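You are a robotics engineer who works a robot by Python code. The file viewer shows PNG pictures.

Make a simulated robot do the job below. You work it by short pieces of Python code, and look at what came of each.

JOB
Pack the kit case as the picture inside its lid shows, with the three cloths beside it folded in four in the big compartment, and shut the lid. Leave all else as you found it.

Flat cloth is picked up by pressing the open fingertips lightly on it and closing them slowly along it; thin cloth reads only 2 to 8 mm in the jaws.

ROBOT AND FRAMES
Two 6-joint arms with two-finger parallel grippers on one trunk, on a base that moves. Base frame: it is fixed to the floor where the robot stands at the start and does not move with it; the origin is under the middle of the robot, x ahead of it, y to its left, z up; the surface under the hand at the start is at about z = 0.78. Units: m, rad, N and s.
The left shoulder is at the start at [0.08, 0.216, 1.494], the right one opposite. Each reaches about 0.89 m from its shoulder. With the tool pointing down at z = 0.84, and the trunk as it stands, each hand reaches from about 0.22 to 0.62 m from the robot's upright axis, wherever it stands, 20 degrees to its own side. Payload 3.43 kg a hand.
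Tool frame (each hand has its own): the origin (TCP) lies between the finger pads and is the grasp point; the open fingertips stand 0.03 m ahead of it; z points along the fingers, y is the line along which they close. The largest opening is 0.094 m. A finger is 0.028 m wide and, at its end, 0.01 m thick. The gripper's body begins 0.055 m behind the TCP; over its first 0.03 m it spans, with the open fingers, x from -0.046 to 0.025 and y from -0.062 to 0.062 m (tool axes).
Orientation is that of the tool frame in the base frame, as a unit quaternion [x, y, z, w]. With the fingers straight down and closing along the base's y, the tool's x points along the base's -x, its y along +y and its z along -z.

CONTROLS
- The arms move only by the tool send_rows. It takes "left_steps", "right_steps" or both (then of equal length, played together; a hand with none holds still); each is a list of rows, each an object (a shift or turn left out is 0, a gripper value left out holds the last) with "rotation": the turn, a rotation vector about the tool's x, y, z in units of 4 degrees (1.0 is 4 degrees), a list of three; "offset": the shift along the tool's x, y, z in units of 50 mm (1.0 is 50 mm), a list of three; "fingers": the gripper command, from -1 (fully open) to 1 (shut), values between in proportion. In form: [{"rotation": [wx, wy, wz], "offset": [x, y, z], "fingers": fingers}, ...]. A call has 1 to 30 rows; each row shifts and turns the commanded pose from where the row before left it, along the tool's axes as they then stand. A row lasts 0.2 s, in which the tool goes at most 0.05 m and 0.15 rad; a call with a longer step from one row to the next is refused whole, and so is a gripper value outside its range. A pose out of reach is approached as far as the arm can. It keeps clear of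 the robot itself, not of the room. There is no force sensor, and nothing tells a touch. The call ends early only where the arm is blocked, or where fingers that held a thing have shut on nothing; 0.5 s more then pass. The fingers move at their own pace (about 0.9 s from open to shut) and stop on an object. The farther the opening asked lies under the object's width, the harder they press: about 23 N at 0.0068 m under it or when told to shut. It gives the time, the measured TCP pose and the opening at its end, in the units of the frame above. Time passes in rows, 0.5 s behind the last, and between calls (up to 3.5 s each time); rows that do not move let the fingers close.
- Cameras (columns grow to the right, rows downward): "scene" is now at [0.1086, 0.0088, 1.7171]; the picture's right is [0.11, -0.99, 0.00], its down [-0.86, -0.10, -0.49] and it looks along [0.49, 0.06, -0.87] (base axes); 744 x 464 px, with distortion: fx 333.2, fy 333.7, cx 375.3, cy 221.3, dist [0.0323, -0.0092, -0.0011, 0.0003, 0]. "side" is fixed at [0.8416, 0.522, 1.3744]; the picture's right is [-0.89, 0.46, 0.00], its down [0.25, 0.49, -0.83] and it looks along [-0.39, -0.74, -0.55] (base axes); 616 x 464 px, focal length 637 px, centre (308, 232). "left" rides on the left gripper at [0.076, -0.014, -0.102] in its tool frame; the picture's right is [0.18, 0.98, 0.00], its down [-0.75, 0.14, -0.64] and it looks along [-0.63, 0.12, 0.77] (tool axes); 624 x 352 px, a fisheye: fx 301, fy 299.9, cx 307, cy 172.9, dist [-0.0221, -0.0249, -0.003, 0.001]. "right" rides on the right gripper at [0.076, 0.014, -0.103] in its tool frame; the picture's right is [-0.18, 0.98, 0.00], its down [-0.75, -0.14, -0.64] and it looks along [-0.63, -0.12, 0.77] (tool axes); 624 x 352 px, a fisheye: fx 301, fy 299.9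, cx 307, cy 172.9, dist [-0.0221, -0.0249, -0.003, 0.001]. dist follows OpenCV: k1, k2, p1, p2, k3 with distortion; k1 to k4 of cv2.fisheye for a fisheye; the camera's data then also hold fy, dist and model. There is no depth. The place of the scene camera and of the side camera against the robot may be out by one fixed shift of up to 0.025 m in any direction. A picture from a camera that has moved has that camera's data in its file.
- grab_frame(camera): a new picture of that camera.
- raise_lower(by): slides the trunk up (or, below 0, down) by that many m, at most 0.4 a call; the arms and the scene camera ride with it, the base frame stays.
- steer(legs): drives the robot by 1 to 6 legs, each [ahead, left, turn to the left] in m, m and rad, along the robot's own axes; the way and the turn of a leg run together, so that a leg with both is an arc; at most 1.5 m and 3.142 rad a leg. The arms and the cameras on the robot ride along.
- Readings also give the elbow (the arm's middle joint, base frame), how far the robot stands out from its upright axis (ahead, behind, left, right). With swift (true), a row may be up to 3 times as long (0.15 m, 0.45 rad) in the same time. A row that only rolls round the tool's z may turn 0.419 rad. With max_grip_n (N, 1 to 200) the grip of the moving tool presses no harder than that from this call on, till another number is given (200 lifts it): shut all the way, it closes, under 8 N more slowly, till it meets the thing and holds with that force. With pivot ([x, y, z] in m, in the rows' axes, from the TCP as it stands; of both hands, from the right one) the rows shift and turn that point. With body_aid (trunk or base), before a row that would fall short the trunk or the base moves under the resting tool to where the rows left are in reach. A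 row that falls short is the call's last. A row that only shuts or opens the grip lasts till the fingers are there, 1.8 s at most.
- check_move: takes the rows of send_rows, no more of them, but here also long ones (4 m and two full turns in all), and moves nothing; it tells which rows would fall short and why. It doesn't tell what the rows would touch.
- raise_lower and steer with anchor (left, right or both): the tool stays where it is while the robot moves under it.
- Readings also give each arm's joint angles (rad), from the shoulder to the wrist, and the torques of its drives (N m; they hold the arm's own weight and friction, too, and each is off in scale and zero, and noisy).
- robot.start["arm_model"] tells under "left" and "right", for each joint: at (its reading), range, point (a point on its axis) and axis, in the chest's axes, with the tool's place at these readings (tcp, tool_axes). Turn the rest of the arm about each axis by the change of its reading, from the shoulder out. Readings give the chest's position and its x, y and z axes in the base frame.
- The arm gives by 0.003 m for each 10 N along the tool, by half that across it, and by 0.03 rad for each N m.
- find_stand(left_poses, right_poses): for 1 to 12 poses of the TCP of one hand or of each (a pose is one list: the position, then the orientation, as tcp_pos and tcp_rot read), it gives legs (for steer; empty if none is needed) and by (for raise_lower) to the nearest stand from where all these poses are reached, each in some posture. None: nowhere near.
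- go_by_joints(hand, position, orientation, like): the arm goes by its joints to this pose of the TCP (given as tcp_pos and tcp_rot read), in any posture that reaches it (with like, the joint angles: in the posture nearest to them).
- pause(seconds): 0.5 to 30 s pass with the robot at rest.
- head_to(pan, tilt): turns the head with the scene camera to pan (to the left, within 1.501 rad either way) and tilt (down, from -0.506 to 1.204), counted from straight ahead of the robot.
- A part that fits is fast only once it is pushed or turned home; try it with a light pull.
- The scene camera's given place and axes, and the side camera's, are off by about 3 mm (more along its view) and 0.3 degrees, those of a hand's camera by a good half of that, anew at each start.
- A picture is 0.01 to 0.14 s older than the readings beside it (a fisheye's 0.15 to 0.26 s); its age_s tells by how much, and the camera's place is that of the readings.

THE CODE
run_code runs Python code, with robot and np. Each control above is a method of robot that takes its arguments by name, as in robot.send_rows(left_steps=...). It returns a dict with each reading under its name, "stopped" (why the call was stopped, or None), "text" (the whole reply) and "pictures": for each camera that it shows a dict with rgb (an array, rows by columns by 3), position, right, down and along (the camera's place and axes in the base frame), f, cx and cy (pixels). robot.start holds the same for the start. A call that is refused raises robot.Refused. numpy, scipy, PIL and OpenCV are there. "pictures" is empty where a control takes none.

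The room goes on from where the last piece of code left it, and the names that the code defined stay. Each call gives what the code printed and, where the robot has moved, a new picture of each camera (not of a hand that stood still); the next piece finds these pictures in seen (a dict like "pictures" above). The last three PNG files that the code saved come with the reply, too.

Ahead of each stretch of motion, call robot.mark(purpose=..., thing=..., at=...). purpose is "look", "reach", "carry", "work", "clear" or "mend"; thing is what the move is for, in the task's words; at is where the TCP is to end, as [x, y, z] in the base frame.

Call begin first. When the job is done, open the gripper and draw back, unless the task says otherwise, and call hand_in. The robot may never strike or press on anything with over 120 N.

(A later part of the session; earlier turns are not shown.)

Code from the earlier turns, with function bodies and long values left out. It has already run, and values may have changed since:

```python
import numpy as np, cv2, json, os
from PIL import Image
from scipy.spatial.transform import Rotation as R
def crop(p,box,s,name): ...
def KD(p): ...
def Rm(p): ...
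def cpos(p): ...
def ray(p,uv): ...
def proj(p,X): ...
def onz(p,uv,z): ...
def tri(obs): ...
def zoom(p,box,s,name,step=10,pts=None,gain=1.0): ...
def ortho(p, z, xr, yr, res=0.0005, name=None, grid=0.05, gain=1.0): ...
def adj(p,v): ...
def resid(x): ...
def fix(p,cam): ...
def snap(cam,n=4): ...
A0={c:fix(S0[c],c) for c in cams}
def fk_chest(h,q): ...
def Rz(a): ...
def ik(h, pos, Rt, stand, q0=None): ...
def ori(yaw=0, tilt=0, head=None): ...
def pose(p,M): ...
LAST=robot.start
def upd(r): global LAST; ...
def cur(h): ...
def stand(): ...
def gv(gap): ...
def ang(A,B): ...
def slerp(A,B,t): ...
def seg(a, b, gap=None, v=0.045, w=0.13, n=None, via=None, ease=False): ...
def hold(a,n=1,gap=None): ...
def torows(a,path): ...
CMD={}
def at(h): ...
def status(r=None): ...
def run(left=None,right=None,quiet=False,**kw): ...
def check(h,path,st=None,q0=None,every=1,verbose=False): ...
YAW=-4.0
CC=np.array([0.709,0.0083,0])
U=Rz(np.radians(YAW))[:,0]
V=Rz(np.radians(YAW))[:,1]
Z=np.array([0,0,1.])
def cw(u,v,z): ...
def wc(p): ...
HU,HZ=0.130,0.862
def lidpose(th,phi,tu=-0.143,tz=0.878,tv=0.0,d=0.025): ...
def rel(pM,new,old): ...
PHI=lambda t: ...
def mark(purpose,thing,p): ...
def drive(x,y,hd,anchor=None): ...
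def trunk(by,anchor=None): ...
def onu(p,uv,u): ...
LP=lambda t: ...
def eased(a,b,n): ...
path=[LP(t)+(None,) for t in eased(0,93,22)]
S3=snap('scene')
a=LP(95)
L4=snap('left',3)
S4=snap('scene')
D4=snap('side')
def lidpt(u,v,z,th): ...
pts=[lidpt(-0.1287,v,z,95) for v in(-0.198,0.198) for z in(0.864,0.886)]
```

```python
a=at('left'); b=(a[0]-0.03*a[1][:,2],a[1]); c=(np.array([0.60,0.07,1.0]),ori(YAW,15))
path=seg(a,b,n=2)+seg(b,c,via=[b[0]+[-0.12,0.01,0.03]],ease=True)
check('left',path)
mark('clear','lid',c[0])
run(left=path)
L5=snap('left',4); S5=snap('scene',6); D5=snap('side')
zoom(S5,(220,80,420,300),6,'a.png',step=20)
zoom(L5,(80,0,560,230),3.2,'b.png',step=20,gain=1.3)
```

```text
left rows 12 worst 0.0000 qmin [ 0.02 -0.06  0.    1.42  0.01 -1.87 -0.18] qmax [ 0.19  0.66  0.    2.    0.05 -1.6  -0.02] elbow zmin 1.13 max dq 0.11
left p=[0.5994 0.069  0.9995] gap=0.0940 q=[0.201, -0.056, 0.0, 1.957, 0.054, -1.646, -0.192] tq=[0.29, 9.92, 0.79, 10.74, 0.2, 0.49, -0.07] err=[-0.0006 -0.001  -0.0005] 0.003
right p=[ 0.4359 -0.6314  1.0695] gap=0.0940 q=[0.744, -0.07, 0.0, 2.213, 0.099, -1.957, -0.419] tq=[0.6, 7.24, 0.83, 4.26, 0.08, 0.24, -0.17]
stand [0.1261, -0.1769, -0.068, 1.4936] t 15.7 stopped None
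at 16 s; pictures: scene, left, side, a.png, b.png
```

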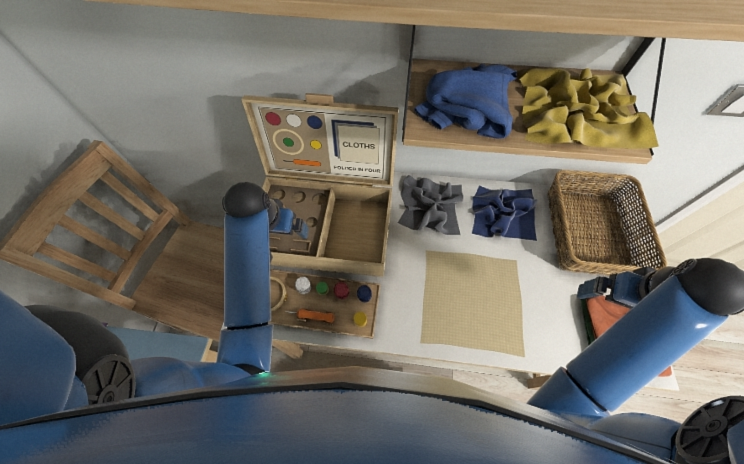

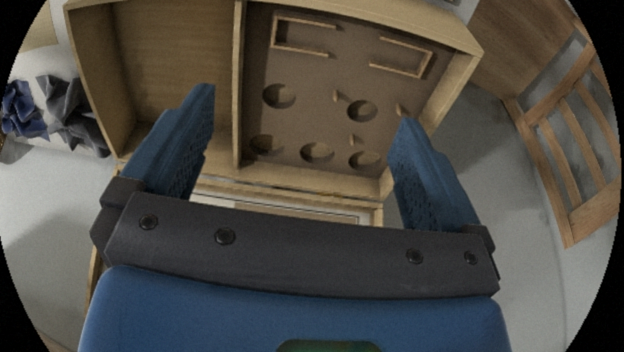

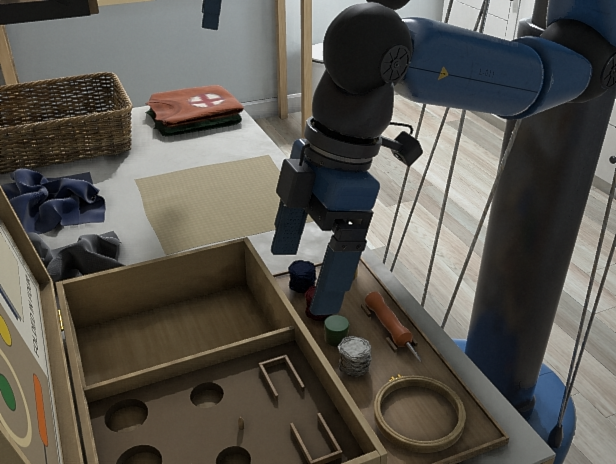

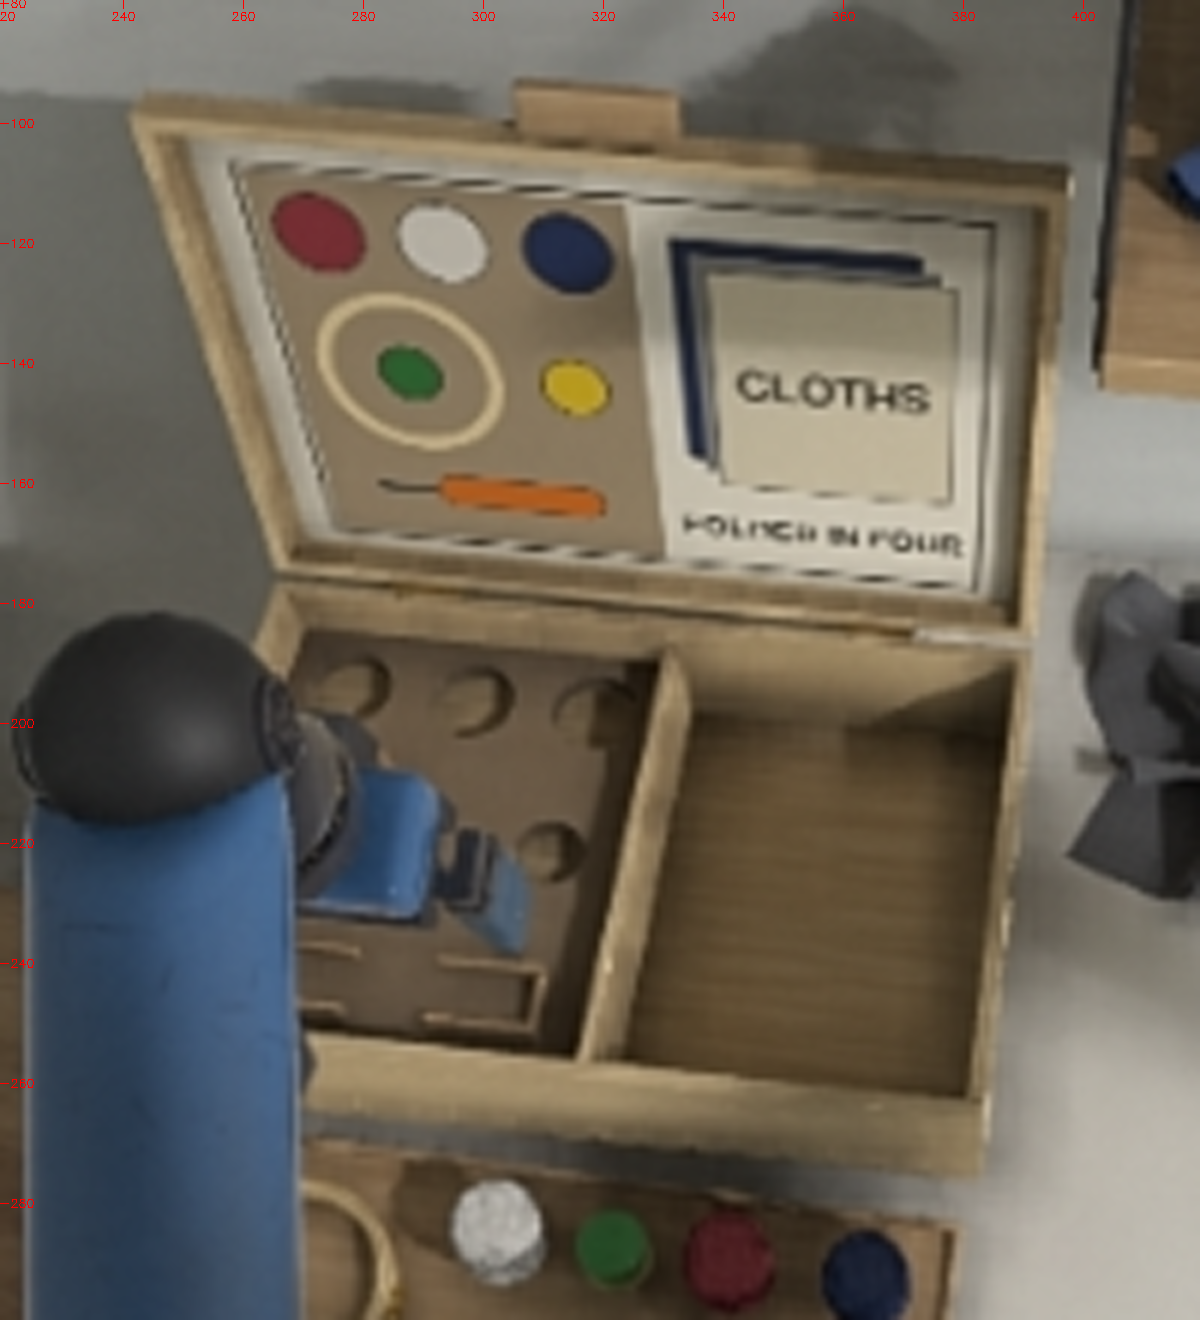

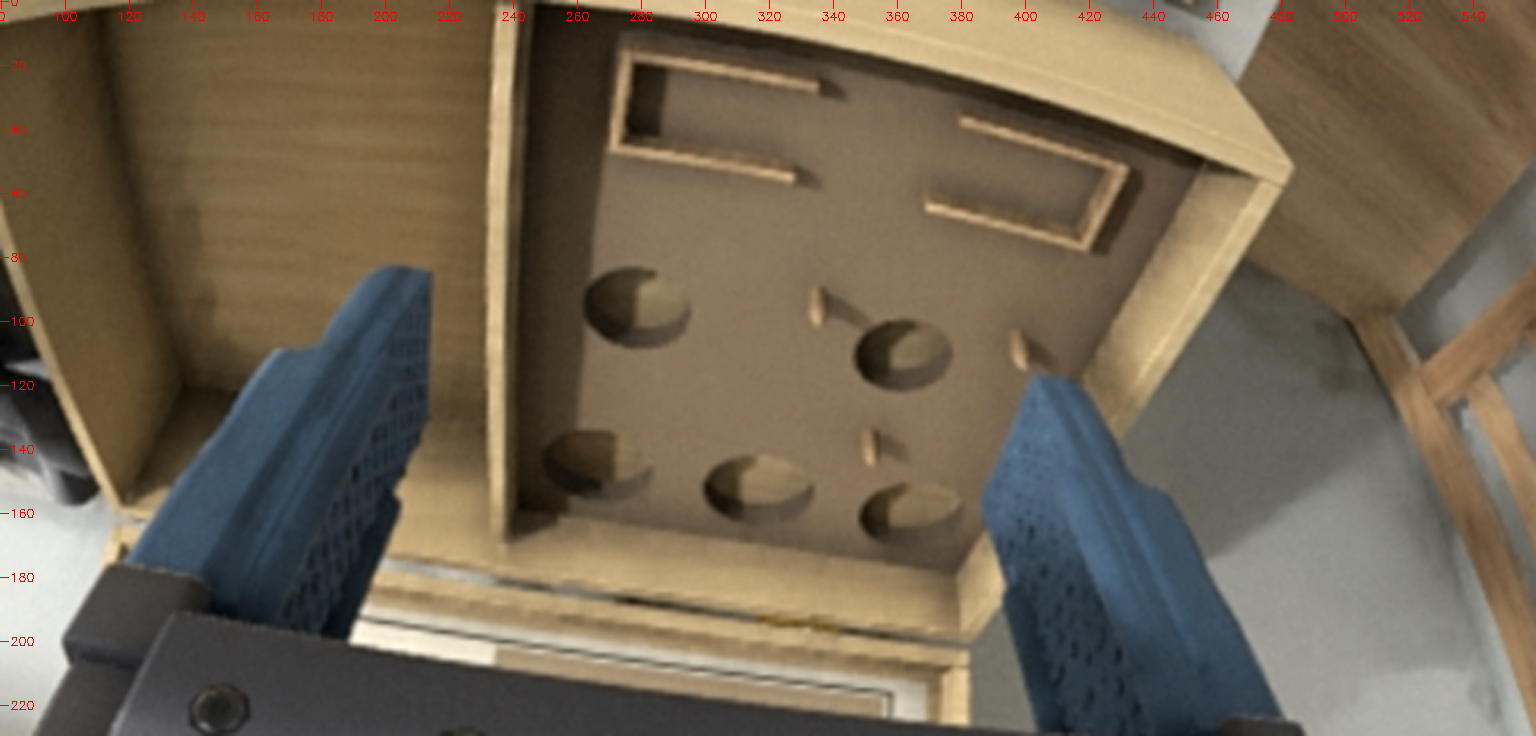

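```python
def T(n,*o):
    X,e=tri(o); print(n,X,wc(X),[x.tolist() for x in e]); return X
T('cr nr',(L5,(273.5,14.5)),(D5,(285.8,355.2)),(S5,(308.3,251)))
T('cr fr',(L5,(269.7,46.8)),(D5,(258.5,363.2)),(S5,(310.3,241)))
T('cr nl',(L5,(432,51.5)),(D5,(341,451.5)))
T('cr fl',(L5,(420,77.5)),(D5,(311,463)))
T('peg',(L5,(335,101)),(D5,(240.5,416.5)))
T('yellow',(L5,(278.7,95.5)),(D5,(206.5,394.5)),(S5,(311.5,221.5)))
T('blue',(L5,(266.5,144.5)),(D5,(126.5,415)),(S5,(318.5,198)))
T('case nl',(L5,(483.7,52)),(D5,(387,454)))
T('case nr',(S5,(384,263)),(D5,(247,236.7)))
T('case fr',(S5,(391,187.5)),(D5,(56,281.5)),(L5,(115,160)))
T('floor fr',(L5,(136.5,120.5)),(D5,(75,328)))
T('div far',(L5,(236,168)),(D5,(85,387.5)),(S5,(331.3,187.5)))
T('div near',(D5,(292.5,327.5)),(S5,(317,256)))
for th in (98,100,102,104,106): print(th,proj(S5,[lidpt(-0.1287,v,z,th) for v in(-0.198,0.198) for z in(0.886,)]).round(1).tolist())
```

```text
cr nr [0.612  0.0318 0.8404] [-0.0984  0.0167  0.8404] [[-0.3, 1.9], [-0.9, -0.2], [-0.3, 0.9]]
cr fr [0.6449 0.03   0.841 ] [-0.0655  0.0172  0.841 ] [[-0.1, 0.8], [-0.4, -0.0], [-0.1, 0.4]]
cr nl [0.621  0.1778 0.8413] [-0.0996  0.1629  0.8413] [[-0.8, 0.6], [1.0, 0.2]]
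cr fl [0.6533 0.1764 0.842 ] [-0.0673  0.1638  0.842 ] [[-0.9, 0.6], [1.1, 0.3]]
peg [0.6943 0.0984 0.8496] [-0.021   0.0889  0.8496] [[-0.0, 0.0], [0.0, -0.0]]
yellow [0.7121 0.0388 0.8323] [0.001  0.0306 0.8323] [[-1.5, 1.1], [-1.3, 0.3], [-0.7, 0.8]]
blue [0.7963 0.027  0.8329] [0.0858 0.0247 0.8329] [[-0.7, 1.0], [-1.2, 0.3], [-0.3, 0.7]]
case nl [0.5939 0.2147 0.8641] [-0.1292  0.1978  0.8641] [[-0.7, 0.4], [0.9, 0.0]]
case nr [ 0.5719 -0.1813  0.8671] [-0.1235 -0.1987  0.8671] [[-1.0, 1.4], [-3.2, -1.1]]
case fr [ 0.8231 -0.1987  0.8651] [ 0.1283 -0.1986  0.8651] [[0.1, 0.6], [-0.5, -0.1], [0.4, 0.9]]
floor fr [ 0.8155 -0.1908  0.7894] [ 0.1201 -0.1912  0.7894] [[-0.0, 0.0], [-0.0, 0.0]]
div far [ 0.8267 -0.0121  0.8521] [ 0.1188 -0.0122  0.8521] [[-0.8, 0.0], [-0.4, 0.3], [-0.3, 0.1]]
div near [0.5921 0.0041 0.8533] [-0.1164 -0.0124  0.8533] [[-2.8, -0.8], [-0.8, 1.0]]
98 [[397.2, 109.9], [241.9, 97.1]]
100 [[397.4, 108.1], [243.2, 95.5]]
102 [[397.6, 106.4], [244.6, 94.0]]
104 [[397.8, 104.9], [245.9, 92.6]]
106 [[398.0, 103.6], [247.3, 91.4]]
at 16 s; pictures: none, as the robot has not moved
```

```python
def orthoc(p,z,ur,vr,res=0.0004,name=None,grid=0.02,gain=1.0,pts=None,circ=None):
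    us=np.arange(ur[1],ur[0],-res); vs=np.arange(vr[1],vr[0],-res)
    Vv,Uu=np.meshgrid(vs,us); X=CC+Uu.reshape(-1,1)*U+Vv.reshape(-1,1)*V+z*Z
    uv=proj(p,X).astype(np.float32)
    im=cv2.remap(p['rgb'],uv[:,0].reshape(Uu.shape),uv[:,1].reshape(Uu.shape),cv2.INTER_CUBIC)
    im=np.clip(im.astype(float)*gain,0,255).astype(np.uint8)
    px=lambda u,v:(int(round((vr[1]-v)/res)),int(round((ur[1]-u)/res)))
    if grid:
        gu=np.arange(np.ceil(ur[0]/grid)*grid,ur[1],grid); gvv=np.arange(np.ceil(vr[0]/grid)*grid,vr[1],grid)
        for u in gu:
            cv2.putText(im,'%.2f'%u,(2,px(u,0)[1]+4),0,.42,(255,0,0),1)
            for v in gvv: cv2.drawMarker(im,px(u,v),(255,0,0),cv2.MARKER_CROSS,5,1)
        for v in gvv: cv2.putText(im,'%.2f'%v,(px(0,v)[0]-18,12),0,.42,(255,0,0),1)
    for u,v in (pts if pts is not None else []): cv2.circle(im,px(u,v),3,(0,255,255),-1)
    for u,v,r in (circ or []): cv2.circle(im,px(u,v),int(round(r/res)),(0,255,255),1,cv2.LINE_AA)
    if name: Image.fromarray(im).save(name)
    return im
def save(name,*ims,axis=1): Image.fromarray(np.concatenate(ims,axis)).save(name)
save('a.png',orthoc(L5,0.831,(-0.14,0.14),(-0.03,0.21),0.0003,gain=1.4),orthoc(D5,0.831,(-0.14,0.14),(-0.03,0.21),0.0003,gain=2.0))
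save('b.png',orthoc(A0['right'],0.824,(-0.3,-0.15),(-0.18,0.2),0.0003,gain=1.4),orthoc(D4,0.824,(-0.3,-0.15),(-0.18,0.2),0.0003,gain=1.4),orthoc(S4,0.824,(-0.3,-0.15),(-0.18,0.2),0.0003,gain=1.4),axis=0)
```

```text
at 16 s; pictures: a.png, b.png
```

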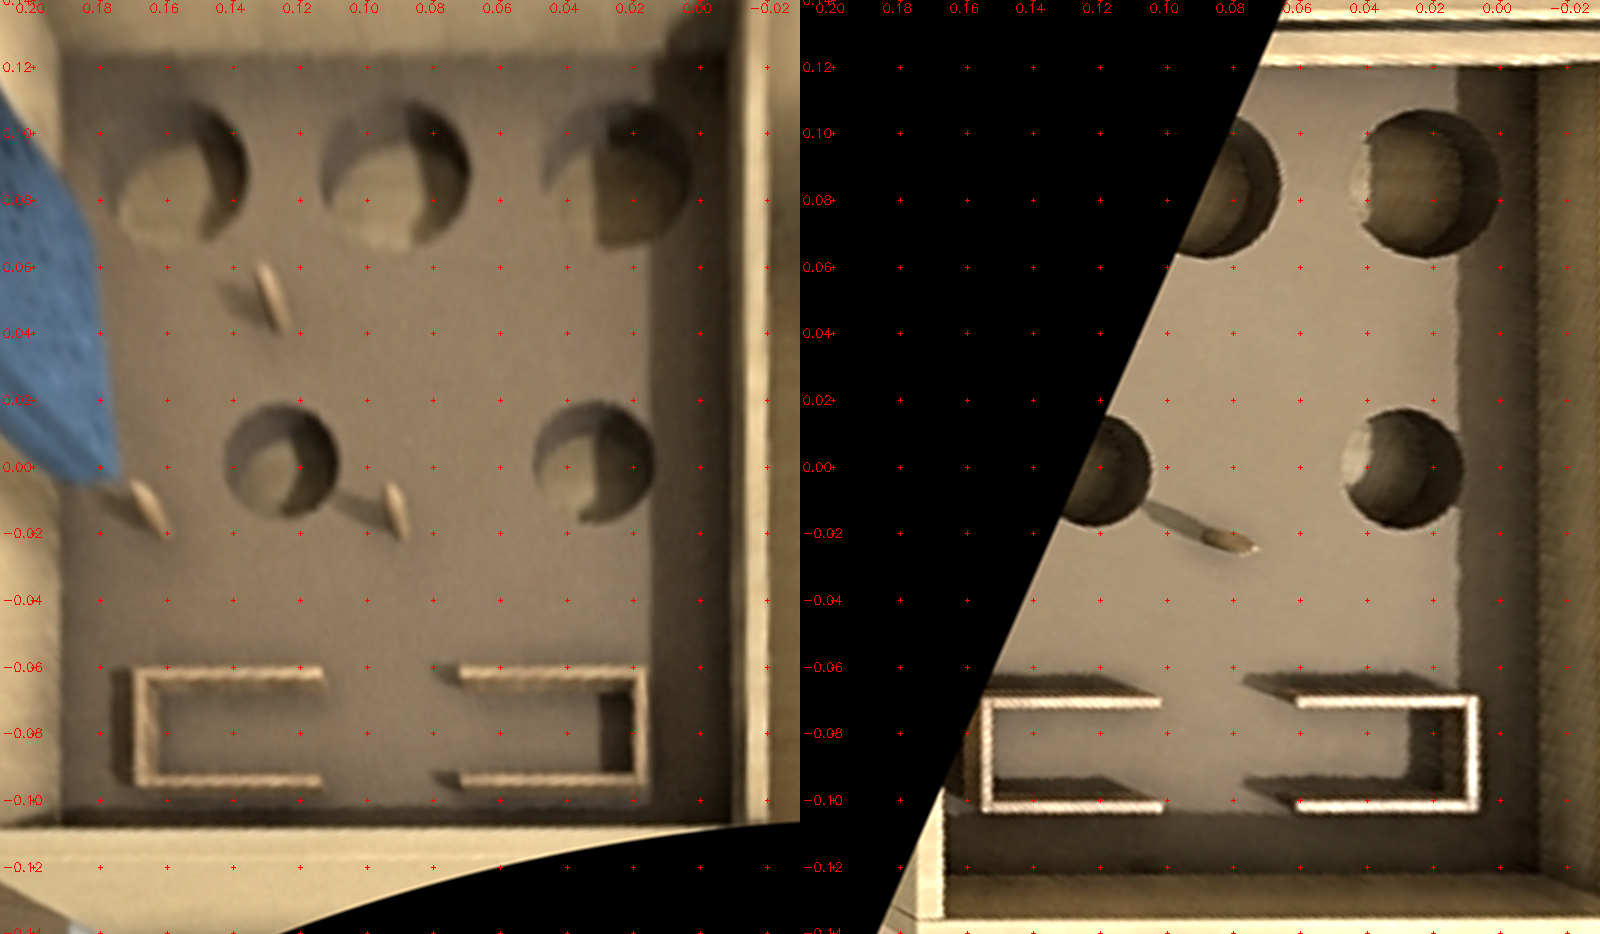

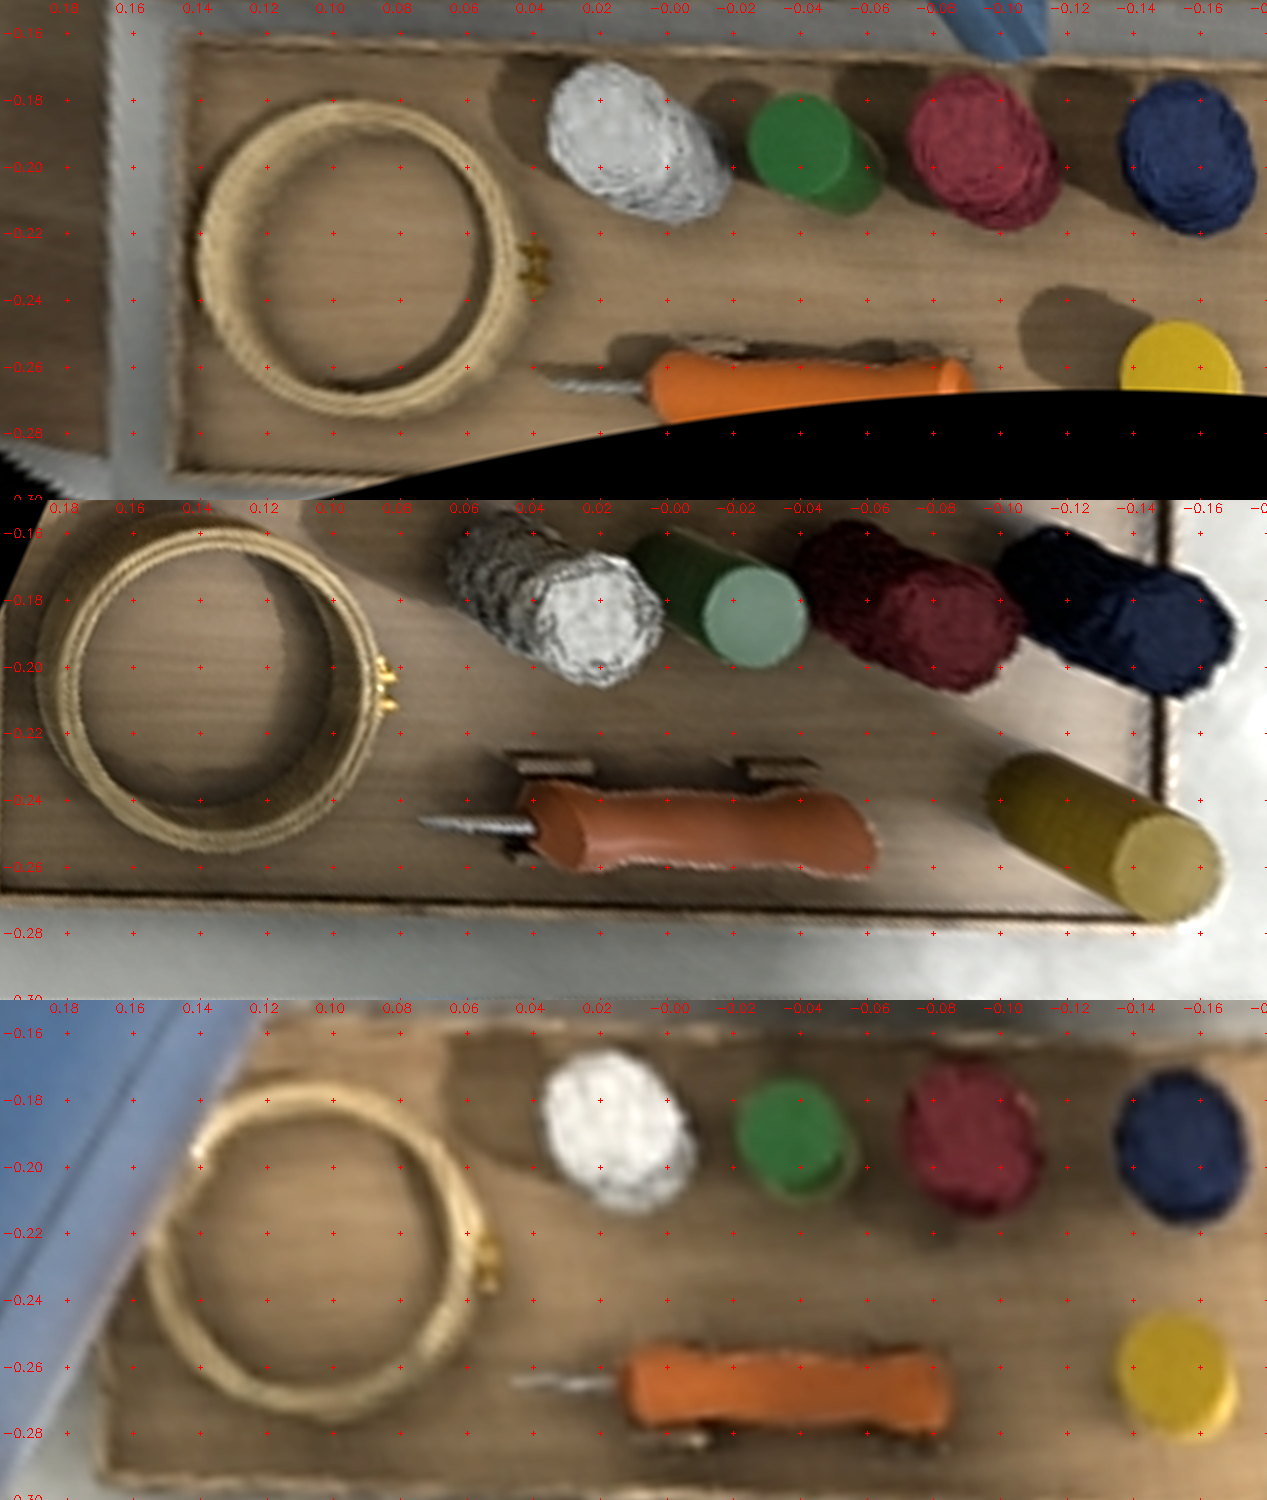

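```python
MU=ori(YAW+90)
ITEM={'red':(-0.189,-0.089),'white':(-0.1865,0.018),'blue':(-0.191,-0.1535),'green':(-0.190,-0.0354),'yellow':(-0.2615,-0.152)}
SEAT={'red':(0.0855,0.1575),'white':(0.0855,0.091),'blue':(0.0855,0.0245),'green':(0.0,0.125),'yellow':(0.0,0.031)}
s=stand(); ST=[s[0],s[1],s[2],1.37]
q0=[0.2,-0.056,0,1.957,0.054,-1.646,1.38]
ps=[(cw(*ITEM[k],z),MU,None) for k in ITEM for z in(0.83,0.93)]+[(cw(*SEAT[k],z),MU,None) for k in SEAT for z in(0.87,0.93)]+[(cw(-0.26,-0.02,z),MU,None) for z in(0.82,0.91)]+[(cw(-0.265,0.12,z),MU,None) for z in(0.82,0.91)]
check('left',ps,ST,q0,verbose=True)
save('a.png',orthoc(A0['right'],0.800,(-0.3,-0.15),(-0.1,0.2),0.0003,gain=1.4),orthoc(D4,0.800,(-0.3,-0.15),(-0.1,0.2),0.0003,gain=1.4),orthoc(S4,0.800,(-0.3,-0.15),(-0.1,0.2),0.0003,gain=1.4),axis=0)
```

```text
[ 0.5143 -0.0673  0.83  ] e=0.0000 [-0.26 -0.12  0.    1.9   0.   -1.78  1.83] elbow [0.21 0.04 1.01] wrist [ 0.51 -0.07  1.04]
   [ 0.5143 -0.0673  0.93  ] e=0.0155 [-0.26 -0.1   0.    2.17  0.   -2.01  1.83] elbow [0.22 0.03 1.01] wrist [ 0.5  -0.06  1.13]
   [0.5242 0.0393 0.83  ] e=0.0000 [ 0.09 -0.14  0.    1.92  0.   -1.78  1.48] elbow [0.21 0.03 1.01] wrist [0.52 0.04 1.04]
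   [0.5242 0.0393 0.93  ] e=0.0155 [ 0.09 -0.12  0.    2.19  0.   -2.01  1.48] elbow [0.21 0.03 1.01] wrist [0.51 0.04 1.13]
   [ 0.5078 -0.1315  0.83  ] e=0.0000 [-0.45 -0.07  0.    1.84  0.   -1.78  2.02] elbow [0.23 0.03 1.01] wrist [ 0.51 -0.13  1.04]
   [ 0.5078 -0.1315  0.93  ] e=0.0151 [-0.45 -0.04  0.    2.11  0.   -2.01  2.02] elbow [0.24 0.02 1.01] wrist [ 0.5  -0.13  1.13]
   [ 0.517  -0.0138  0.83  ] e=0.0000 [-0.09 -0.15  0.    1.93  0.   -1.78  1.66] elbow [0.2  0.04 1.01] wrist [ 0.52 -0.01  1.04]
   [ 0.517  -0.0138  0.93  ] e=0.0154 [-0.09 -0.13  0.    2.2   0.   -2.01  1.66] elbow [0.21 0.03 1.01] wrist [ 0.5  -0.01  1.13]
   [ 0.4375 -0.1251  0.83  ] e=0.0000 [-0.56 -0.24  0.    2.01  0.   -1.77  2.13] elbow [0.18 0.06 1.01] wrist [ 0.44 -0.13  1.04]
   [ 0.4375 -0.1251  0.93  ] e=0.0142 [-0.56 -0.22  0.    2.28  0.   -2.01  2.13] elbow [0.19 0.06 1.01] wrist [ 0.43 -0.12  1.13]
   [0.8053 0.1595 0.87  ] e=0.0000 [ 0.28  0.8   0.    0.66 -0.   -1.46  1.29] elbow [0.5  0.09 1.15] wrist [0.81 0.16 1.08]
   [0.8053 0.1595 0.93  ] e=0.0000 [ 0.28  0.77  0.    0.91 -0.   -1.68  1.29] elbow [0.49 0.09 1.14] wrist [0.81 0.16 1.14]
   [0.8006 0.0931 0.87  ] e=0.0000 [ 0.17  0.72  0.    0.81 -0.   -1.54  1.4 ] elbow [0.49 0.06 1.12] wrist [0.8  0.09 1.08]
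   [0.8006 0.0931 0.93  ] e=0.0000 [ 0.17  0.71  0.    1.03  0.   -1.74  1.4 ] elbow [0.48 0.06 1.12] wrist [0.8  0.09 1.14]
   [0.796  0.0268 0.87  ] e=0.0000 [ 0.06  0.69  0.    0.88  0.   -1.57  1.51] elbow [0.48 0.03 1.11] wrist [0.8  0.03 1.08]
   [0.796  0.0268 0.93  ] e=0.0000 [ 0.06  0.68  0.    1.08  0.   -1.76  1.51] elbow [0.48 0.03 1.11] wrist [0.8  0.03 1.14]
   [0.7177 0.133  0.87  ] e=0.0000 [ 0.27  0.44  0.    1.3  -0.   -1.74  1.3 ] elbow [0.4  0.07 1.06] wrist [0.72 0.13 1.08]
   [0.7177 0.133  0.93  ] e=0.0000 [ 0.27  0.47  0.    1.45 -0.   -1.91  1.3 ] elbow [0.41 0.07 1.06] wrist [0.72 0.13 1.14]
   [0.7112 0.0392 0.87  ] e=0.0000 [ 0.08  0.39  0.    1.38  0.   -1.77  1.49] elbow [0.39 0.04 1.05] wrist [0.71 0.04 1.08]
   [0.7112 0.0392 0.93  ] e=0.0000 [ 0.08  0.42  0.    1.52  0.   -1.94  1.49] elbow [0.4  0.04 1.05] wrist [0.71 0.04 1.14]
   [0.4482 0.0065 0.82  ] e=0.0000 [-0.05 -0.35  0.    2.06  0.   -1.71  1.62] elbow [0.13 0.04 1.02] wrist [0.45 0.01 1.03]
   [0.4482 0.0065 0.91  ] e=0.0004 [-0.05 -0.31  0.    2.32  0.   -2.01  1.62] elbow [0.15 0.04 1.01] wrist [0.45 0.01 1.11]
   [0.453  0.1465 0.82  ] e=0.0000 [ 0.52 -0.27  0.    2.   -0.   -1.73  1.05] elbow [0.17 0.01 1.01] wrist [0.45 0.15 1.03]
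   [0.453  0.1465 0.91  ] e=0.0030 [ 0.52 -0.23  0.    2.25 -0.   -2.01  1.05] elbow [0.18 0.01 1.01] wrist [0.45 0.15 1.11]
   [0.453  0.1465 0.91  ] e=0.0030 [ 0.52 -0.23  0.    2.25 -0.   -2.01  1.05] elbow [0.18 0.01 1.01] wrist [0.45 0.15 1.11]
left rows 24 worst 0.0155 qmin [-0.56 -0.35  0.    0.66 -0.   -2.01  1.05] qmax [ 0.52  0.8   0.    2.32  0.   -1.46  2.13] elbow zmin 1.01 max dq 1.62
at 16 s; pictures: a.png
```

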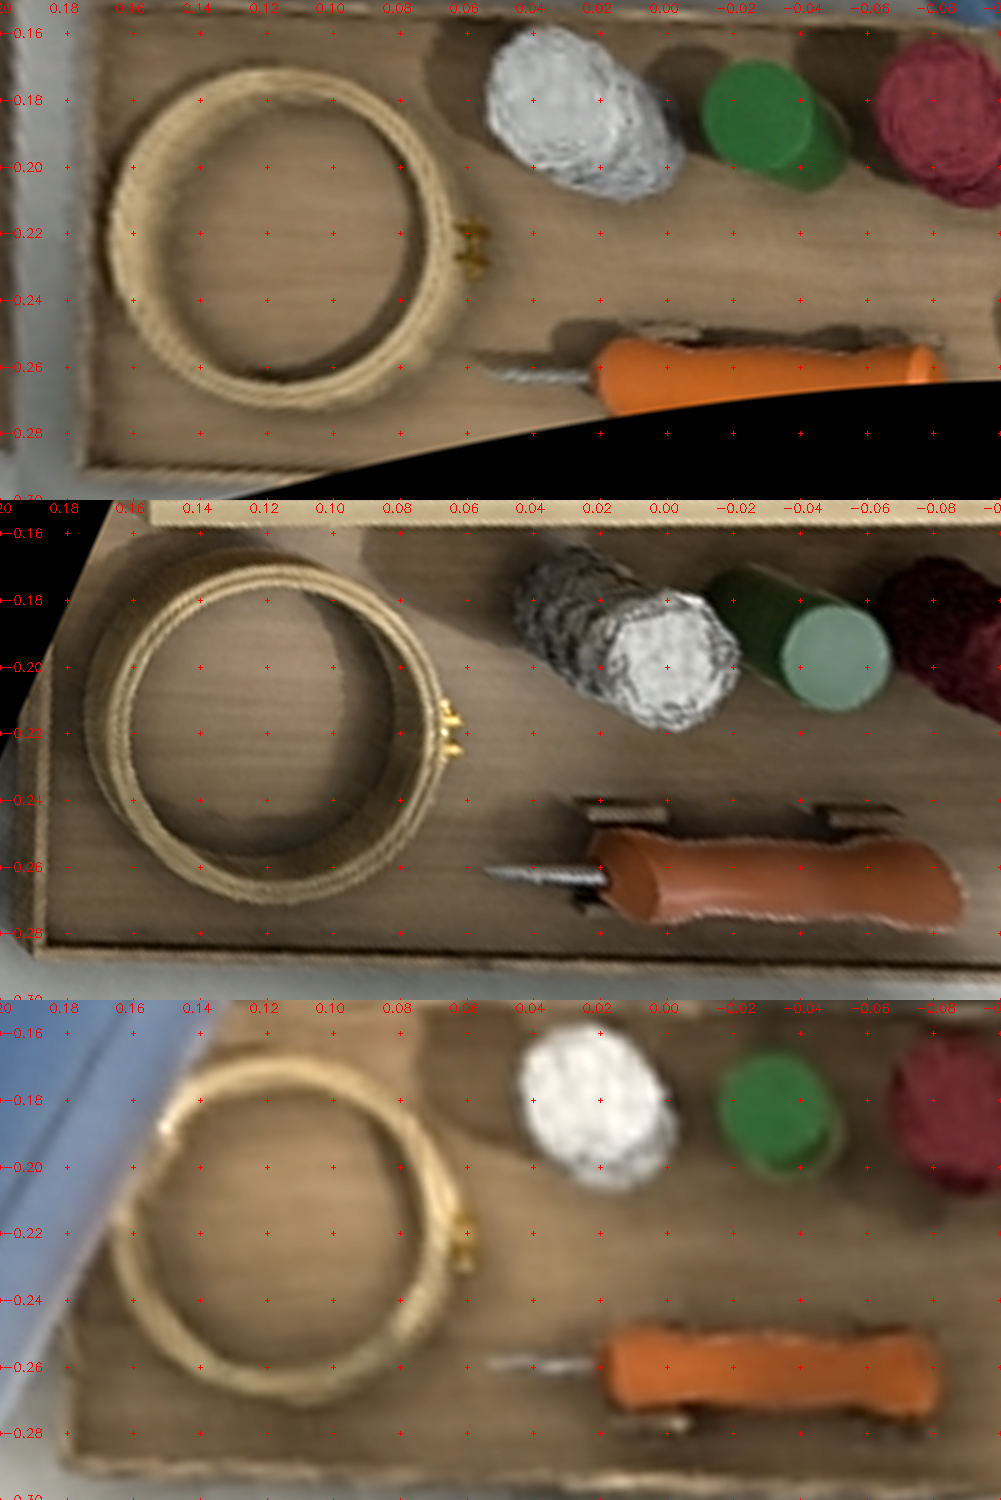

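```python
from scipy.interpolate import PchipInterpolator
def thru(wps,gap=None,v=0.042,w=0.13,n=None,e0=True,e1=True):
    # smooth path through poses; eases in and out
    P=np.array([x[0] for x in wps],float); M0=wps[0][1]
    Rv=np.array([R.from_matrix(x[1]@M0.T).as_rotvec() for x in wps])
    d=np.maximum(np.linalg.norm(np.diff(P,axis=0),axis=1)/v,np.linalg.norm(np.diff(Rv,axis=0),axis=1)/w)+1e-6
    s=np.r_[0,np.cumsum(d)]; f=PchipInterpolator(s,np.c_[P,Rv])
    t=np.linspace(0,s[-1],400); Y=f(t)
    ds=np.maximum(np.linalg.norm(np.diff(Y[:,:3],axis=0),axis=1)/v,np.linalg.norm(np.diff(Y[:,3:],axis=0),axis=1)/w)+1e-9
    a=np.r_[0,np.cumsum(ds)]; L=a[-1]
    sp=np.ones_like(a)
    if e0: sp=np.minimum(sp,0.45+0.6*a)
    if e1: sp=np.minimum(sp,0.35+0.5*(L-a))
    tt=np.r_[0,np.cumsum(ds/sp[1:])]
    if n is None: n=max(1,int(np.ceil(tt[-1])))
    Y=f(np.interp(np.arange(1,n+1)/n*tt[-1],tt,t))
    return [(y[:3],R.from_rotvec(y[3:]).as_matrix()@M0,gap) for y in Y]
MT=lambda t:ori(YAW+90,t,YAW)
a=(cw(*ITEM['red'],1.0),MU)
path=thru([at('left'),a],gap=0.058)
check('left',path)
mark('reach','red yarn',cw(*ITEM['red'],0.834))
run(left=path)
trunk(-0.115)
```

```text
left rows 14 worst 0.0000 qmin [-0.26 -0.1   0.    1.97 -0.06 -1.93 -0.08] qmax [ 0.17 -0.06  0.    2.03  0.03 -1.65  1.83] elbow zmin 1.13 max dq 0.16
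left p=[ 0.5137 -0.0688  0.9995] gap=0.0577 q=[-0.258, -0.105, 0.0, 2.03, -0.005, -1.923, 1.826] tq=[1.11, 9.03, 0.92, 9.72, 0.18, 0.33, -0.07] err=[-0.0006 -0.0015 -0.0005] 0.004
right p=[ 0.4357 -0.6313  1.0696] gap=0.0940 q=[0.744, -0.07, 0.0, 2.213, 0.099, -1.957, -0.419] tq=[0.7, 7.03, 0.62, 4.28, 0.09, 0.24, -0.16]
stand [0.1261, -0.1769, -0.068, 1.4936] t 19.0 stopped None
left p=[ 0.5137 -0.0686  0.8853] gap=0.0577 q=[-0.257, -0.106, 0.0, 2.032, -0.003, -1.925, 1.824] tq=[0.54, 7.34, 0.5, 9.73, 0.21, 0.38, -0.05]
right p=[ 0.4359 -0.6316  0.9553] gap=0.0940 q=[0.744, -0.068, 0.0, 2.213, 0.099, -1.958, -0.419] tq=[0.71, 6.8, 0.75, 3.96, 0.04, 0.29, -0.19]
stand [0.1261, -0.1769, -0.068, 1.379] t 20.9 stopped None
at 21 s; pictures: scene, right, left, side
```

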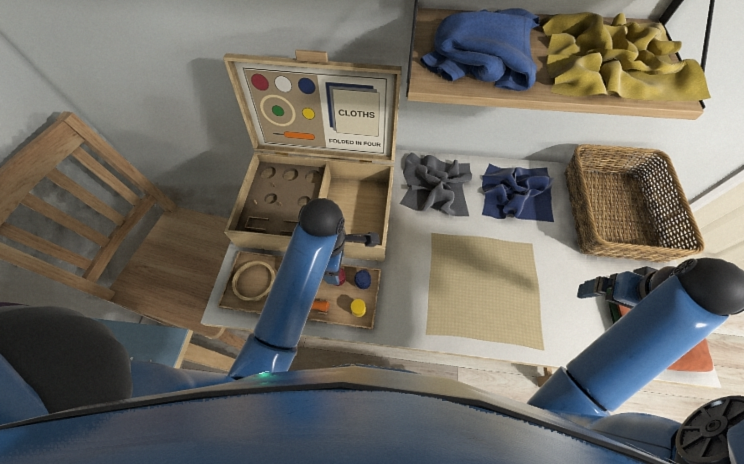

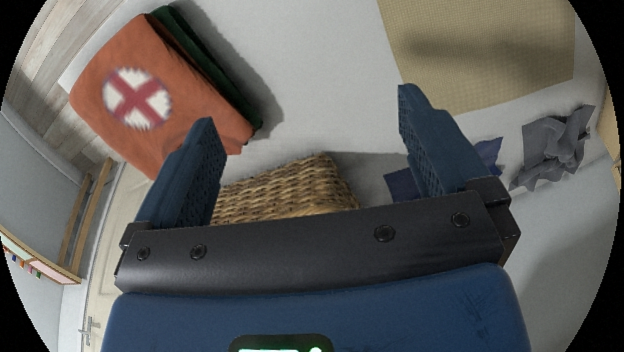

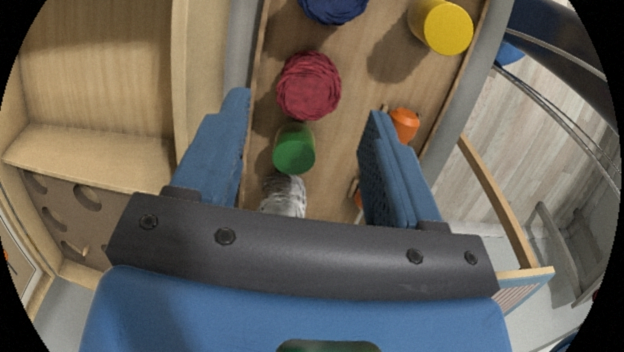

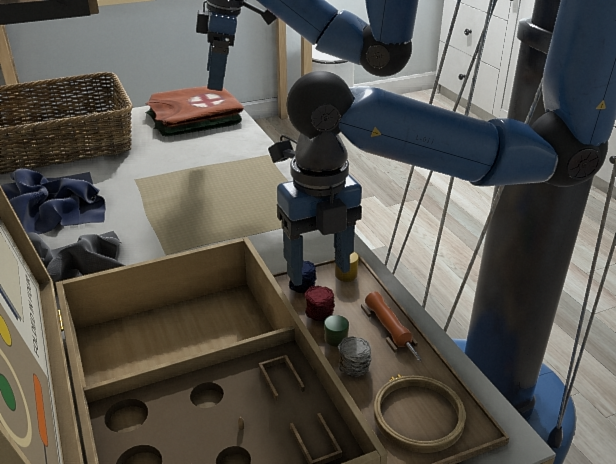

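```python
L6=snap('left',3)
RAD={'red':0.0195,'white':0.0195,'blue':0.0195,'green':0.0158,'yellow':0.0167}
circ=[ITEM[k]+(RAD[k],) for k in ITEM]
save('a.png',orthoc(L6,0.822,(-0.29,-0.15),(-0.18,0.05),0.00025,circ=circ),orthoc(L6,0.815,(-0.29,-0.15),(-0.18,0.05),0.00025,circ=circ),axis=0)
```

```text
at 21 s; pictures: a.png
```

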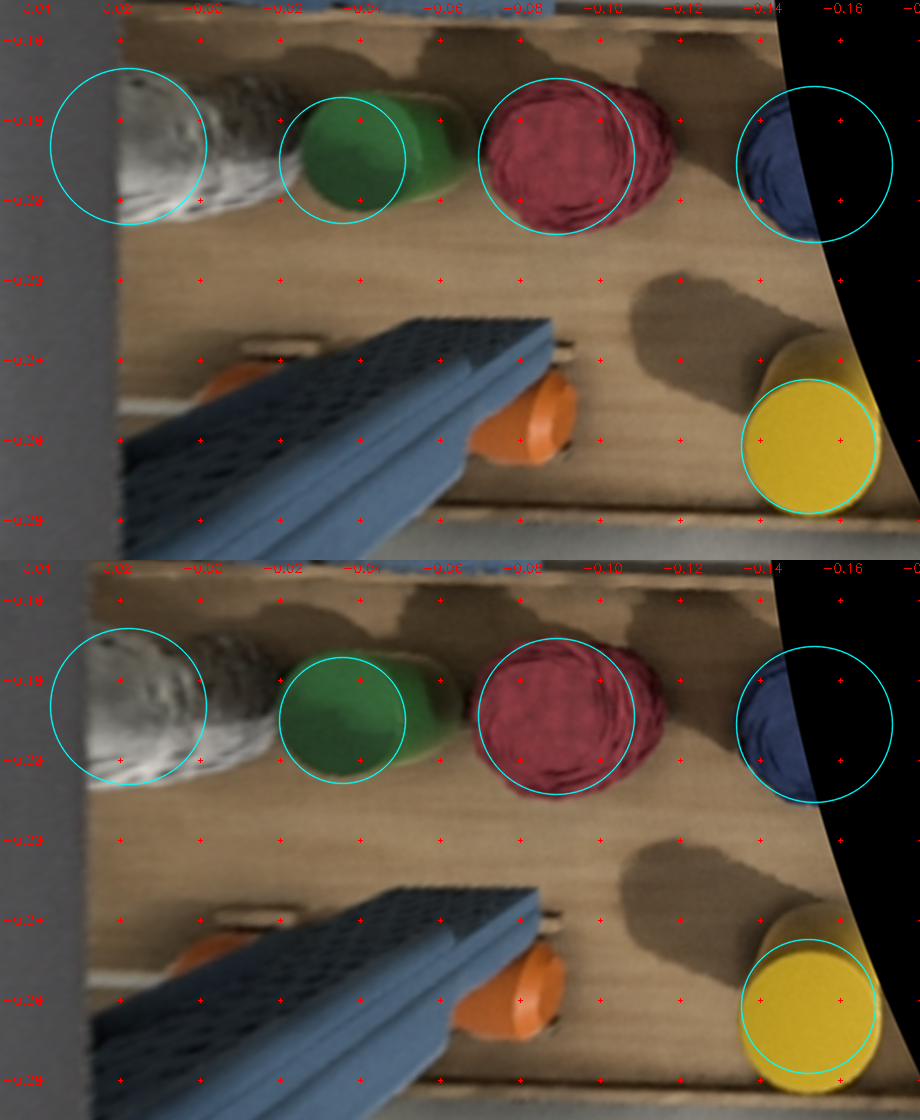

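```python
ITEM['red']=(-0.189,-0.0897); ITEM['green']=(-0.1885,-0.0355)
def carry_path(p0,seat,zh,zc=0.94):
    a=wc(p0); u1,v1=seat
    w=[(p0,MU),(cw(a[0],a[1],a[2]+0.04),MU),(cw(a[0]+0.02,a[1]+0.1*(v1-a[1]),zc-0.015),MT(11)),
       (cw(0.5*(a[0]+u1),0.45*a[1]+0.55*v1,zc+0.01),MT(8)),(cw(u1-0.008,v1-0.03*(v1-a[1]),zc-0.01),MT(0)),(cw(u1,v1,zh),MU)]
    return thru(w)
CMD.clear()
g=(cw(*ITEM['red'],0.834),MU)
cp=carry_path(g[0],SEAT['red'],0.895); check('left',cp)
mark('reach','red yarn',g[0])
run(left=thru([at('left'),g],e0=False)+hold(g,1,0.0),max_grip_n=10)
L7=snap('left',2)
assert 0.03<LAST['left_finger_gap']<0.045
mark('carry','red yarn',cw(*SEAT['red'],0.873))
run(left=cp)
L8=snap('left',3)
def ring(c,r,z,n=40): return [cw(c[0]+r*np.cos(t),c[1]+r*np.sin(t),z) for t in np.linspace(0,2*np.pi,n,endpoint=False)]
def held(r,dz,off=(0,0)):
    c=wc(cur('left')[0]); return ring((c[0]+off[0],c[1]+off[1]),r,c[2]+dz,24)
print(wc(cur('left')[0]))
zoom(L8,(180,0,460,220),5,'a.png',step=20,gain=1.3,pts=proj(L8,ring(SEAT['red'],0.0222,0.833)+ring(SEAT['white'],0.0222,0.833)+held(0.0195,-0.012)))
```

```text
left rows 13 worst 0.0000 qmin [-0.26 -0.14  0.    0.74 -0.04 -1.94  1.29] qmax [ 0.28  0.79  0.    2.18  0.02 -1.53  1.83] elbow zmin 1.01 max dq 0.27
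left p=[ 0.5138 -0.0677  0.8333] gap=0.0407 q=[-0.25, -0.129, 0.0, 1.888, 0.003, -1.759, 1.817] tq=[0.45, 7.9, 0.82, 9.83, 0.21, 0.2, -0.06] err=[-0.0004  0.0003 -0.0007] 0.004
right p=[ 0.4358 -0.6315  0.9548] gap=0.0940 q=[0.744, -0.07, 0.0, 2.211, 0.099, -1.957, -0.419] tq=[0.56, 7.17, 0.72, 4.15, 0.07, 0.23, -0.16]
stand [0.1261, -0.1769, -0.068, 1.379] t 23.2 stopped None
left p=[0.8051 0.16   0.8936] gap=0.0403 q=[0.288, 0.789, 0.0, 0.737, 0.002, -1.525, 1.281] tq=[0.88, 22.29, 0.71, 10.36, 0.28, 0.14, -0.03] err=[-0.0002  0.0005 -0.0014] 0.002
right p=[ 0.4359 -0.6315  0.9546] gap=0.0940 q=[0.744, -0.07, 0.0, 2.211, 0.099, -1.957, -0.419] tq=[0.49, 7.43, 0.86, 4.08, 0.05, 0.24, -0.16]
stand [0.1261, -0.1769, -0.068, 1.3789] t 26.4 stopped None
[0.0853 0.158  0.8936]
at 26 s; pictures: scene, left, side, a.png
```

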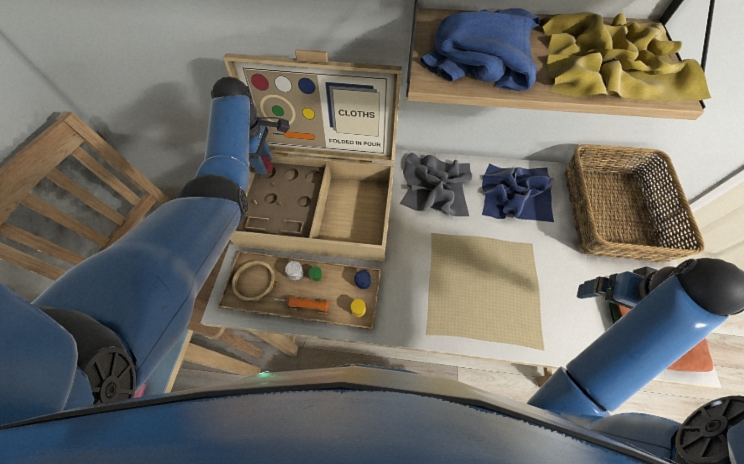

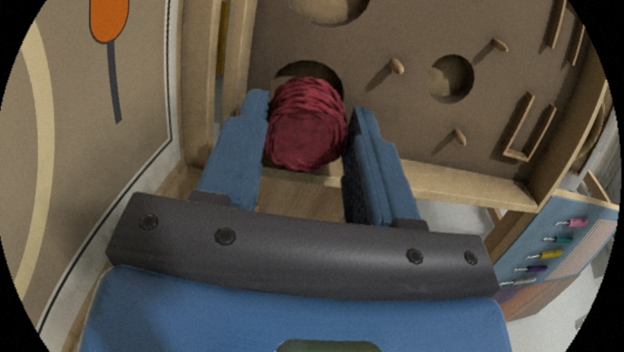

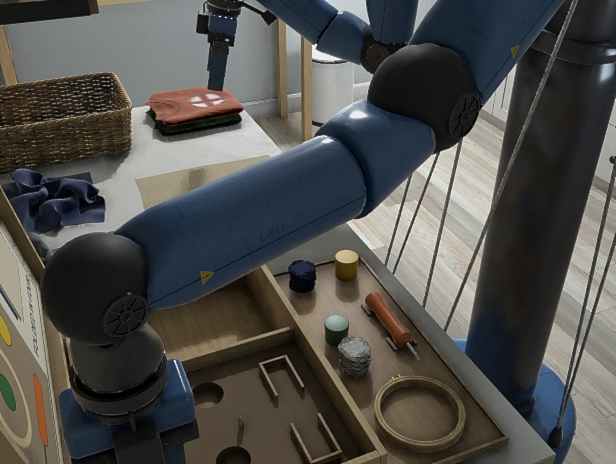

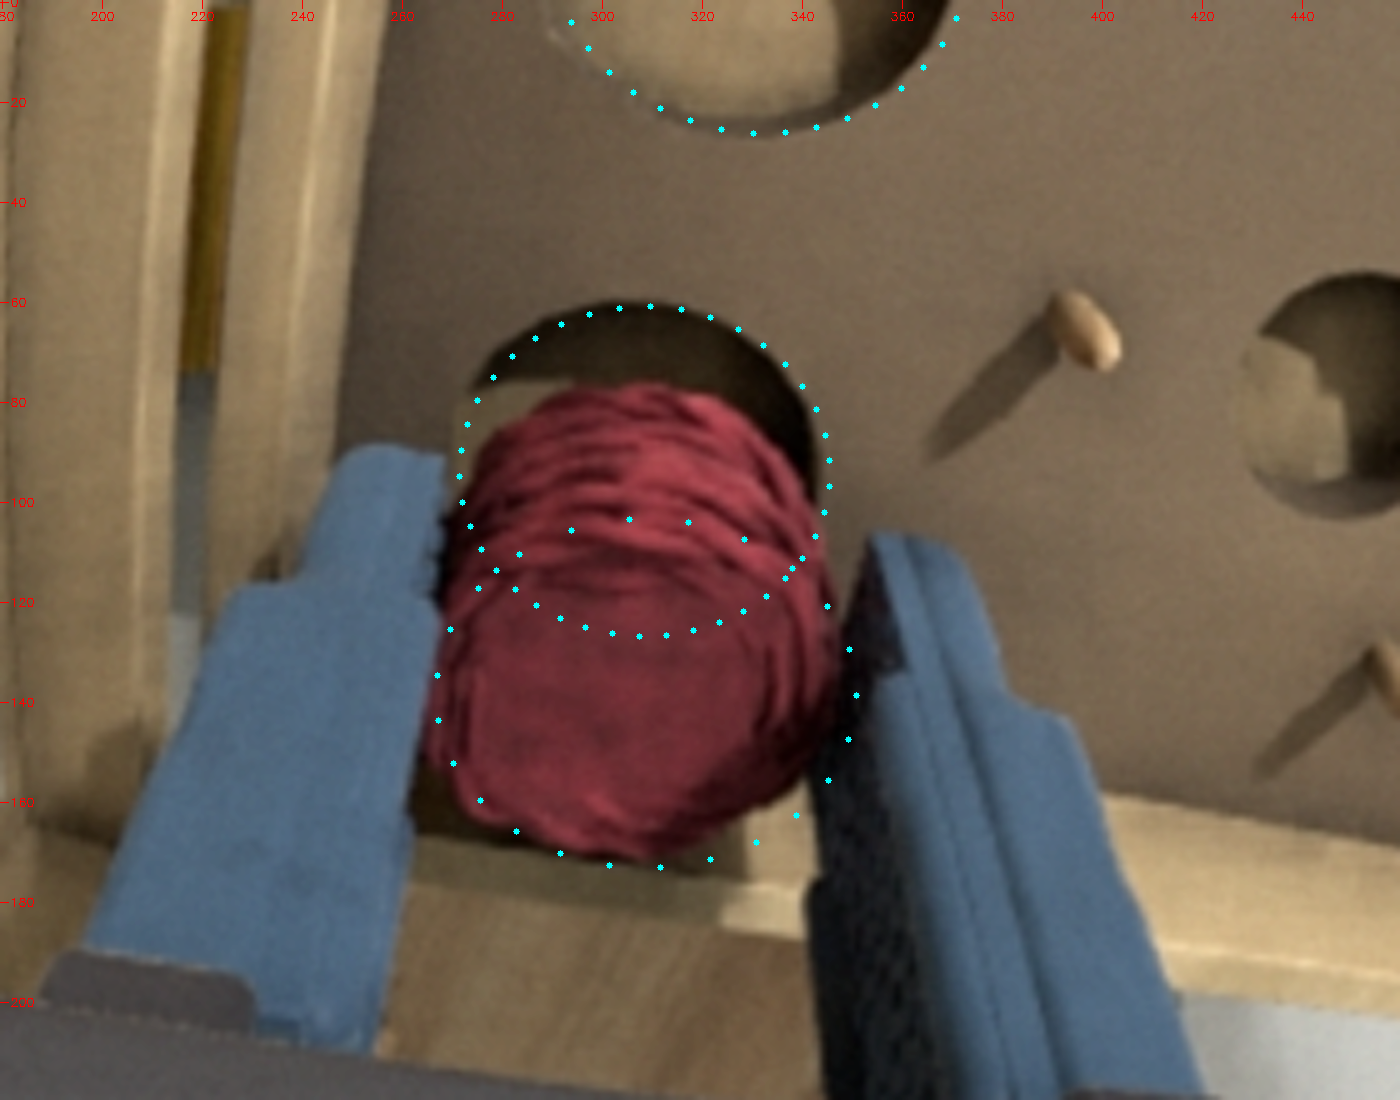

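```python
def back_path(p0,item,zg,gap0,gap1,zc=0.925):
    a=wc(p0); u1,v1=item
    w=[(p0,MU),(cw(a[0],a[1],a[2]+0.032),MU),(cw(0.55*a[0]+0.45*u1,0.6*a[1]+0.4*v1,zc+0.005),MT(6)),(cw(u1+0.025,v1+0.08*(a[1]-v1),zc-0.01),MT(7)),(cw(u1,v1,zg+0.04),MU),(cw(u1,v1,zg),MU)]
    p=thru(w)
    return [(x[0],x[1],gap0 if i<2 else gap1) for i,x in enumerate(p)]
def setdown(name,z,gap,off=(0,0)):
    CMD.clear(); s=(cw(SEAT[name][0]+off[0],SEAT[name][1]+off[1],z),MU)
    run(left=seg(at('left'),s,v=0.009,ease=True)+hold(s,1)+hold(s,1,gap)); return s
s=setdown('red',0.8735,0.046)
L9=snap('left',2); zoom(L9,(180,0,460,220),3,'a.png',step=20,gain=1.3)
bp=back_path(s[0],ITEM['white'],0.834,0.046,0.056); check('left',bp)
```

```text
left p=[0.8049 0.1588 0.8728] gap=0.0462 q=[0.286, 0.813, 0.0, 0.625, 0.002, -1.438, 1.283] tq=[0.68, 23.28, 0.74, 9.39, 0.18, 0.26, -0.14] err=[-0.0004 -0.0007 -0.0007] 0.003
right p=[ 0.4359 -0.6314  0.9547] gap=0.0940 q=[0.744, -0.07, 0.0, 2.211, 0.099, -1.957, -0.419] tq=[0.71, 7.27, 0.67, 4.2, 0.08, 0.22, -0.17]
stand [0.1261, -0.1769, -0.068, 1.3789] t 28.0 stopped None
left rows 11 worst 0.0000 qmin [ 0.09 -0.14  0.    0.77 -0.   -1.92  1.29] qmax [ 0.28  0.78  0.    2.11  0.03 -1.55  1.48] elbow zmin 1.01 max dq 0.34
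at 28 s; pictures: scene, left, side, a.png
```

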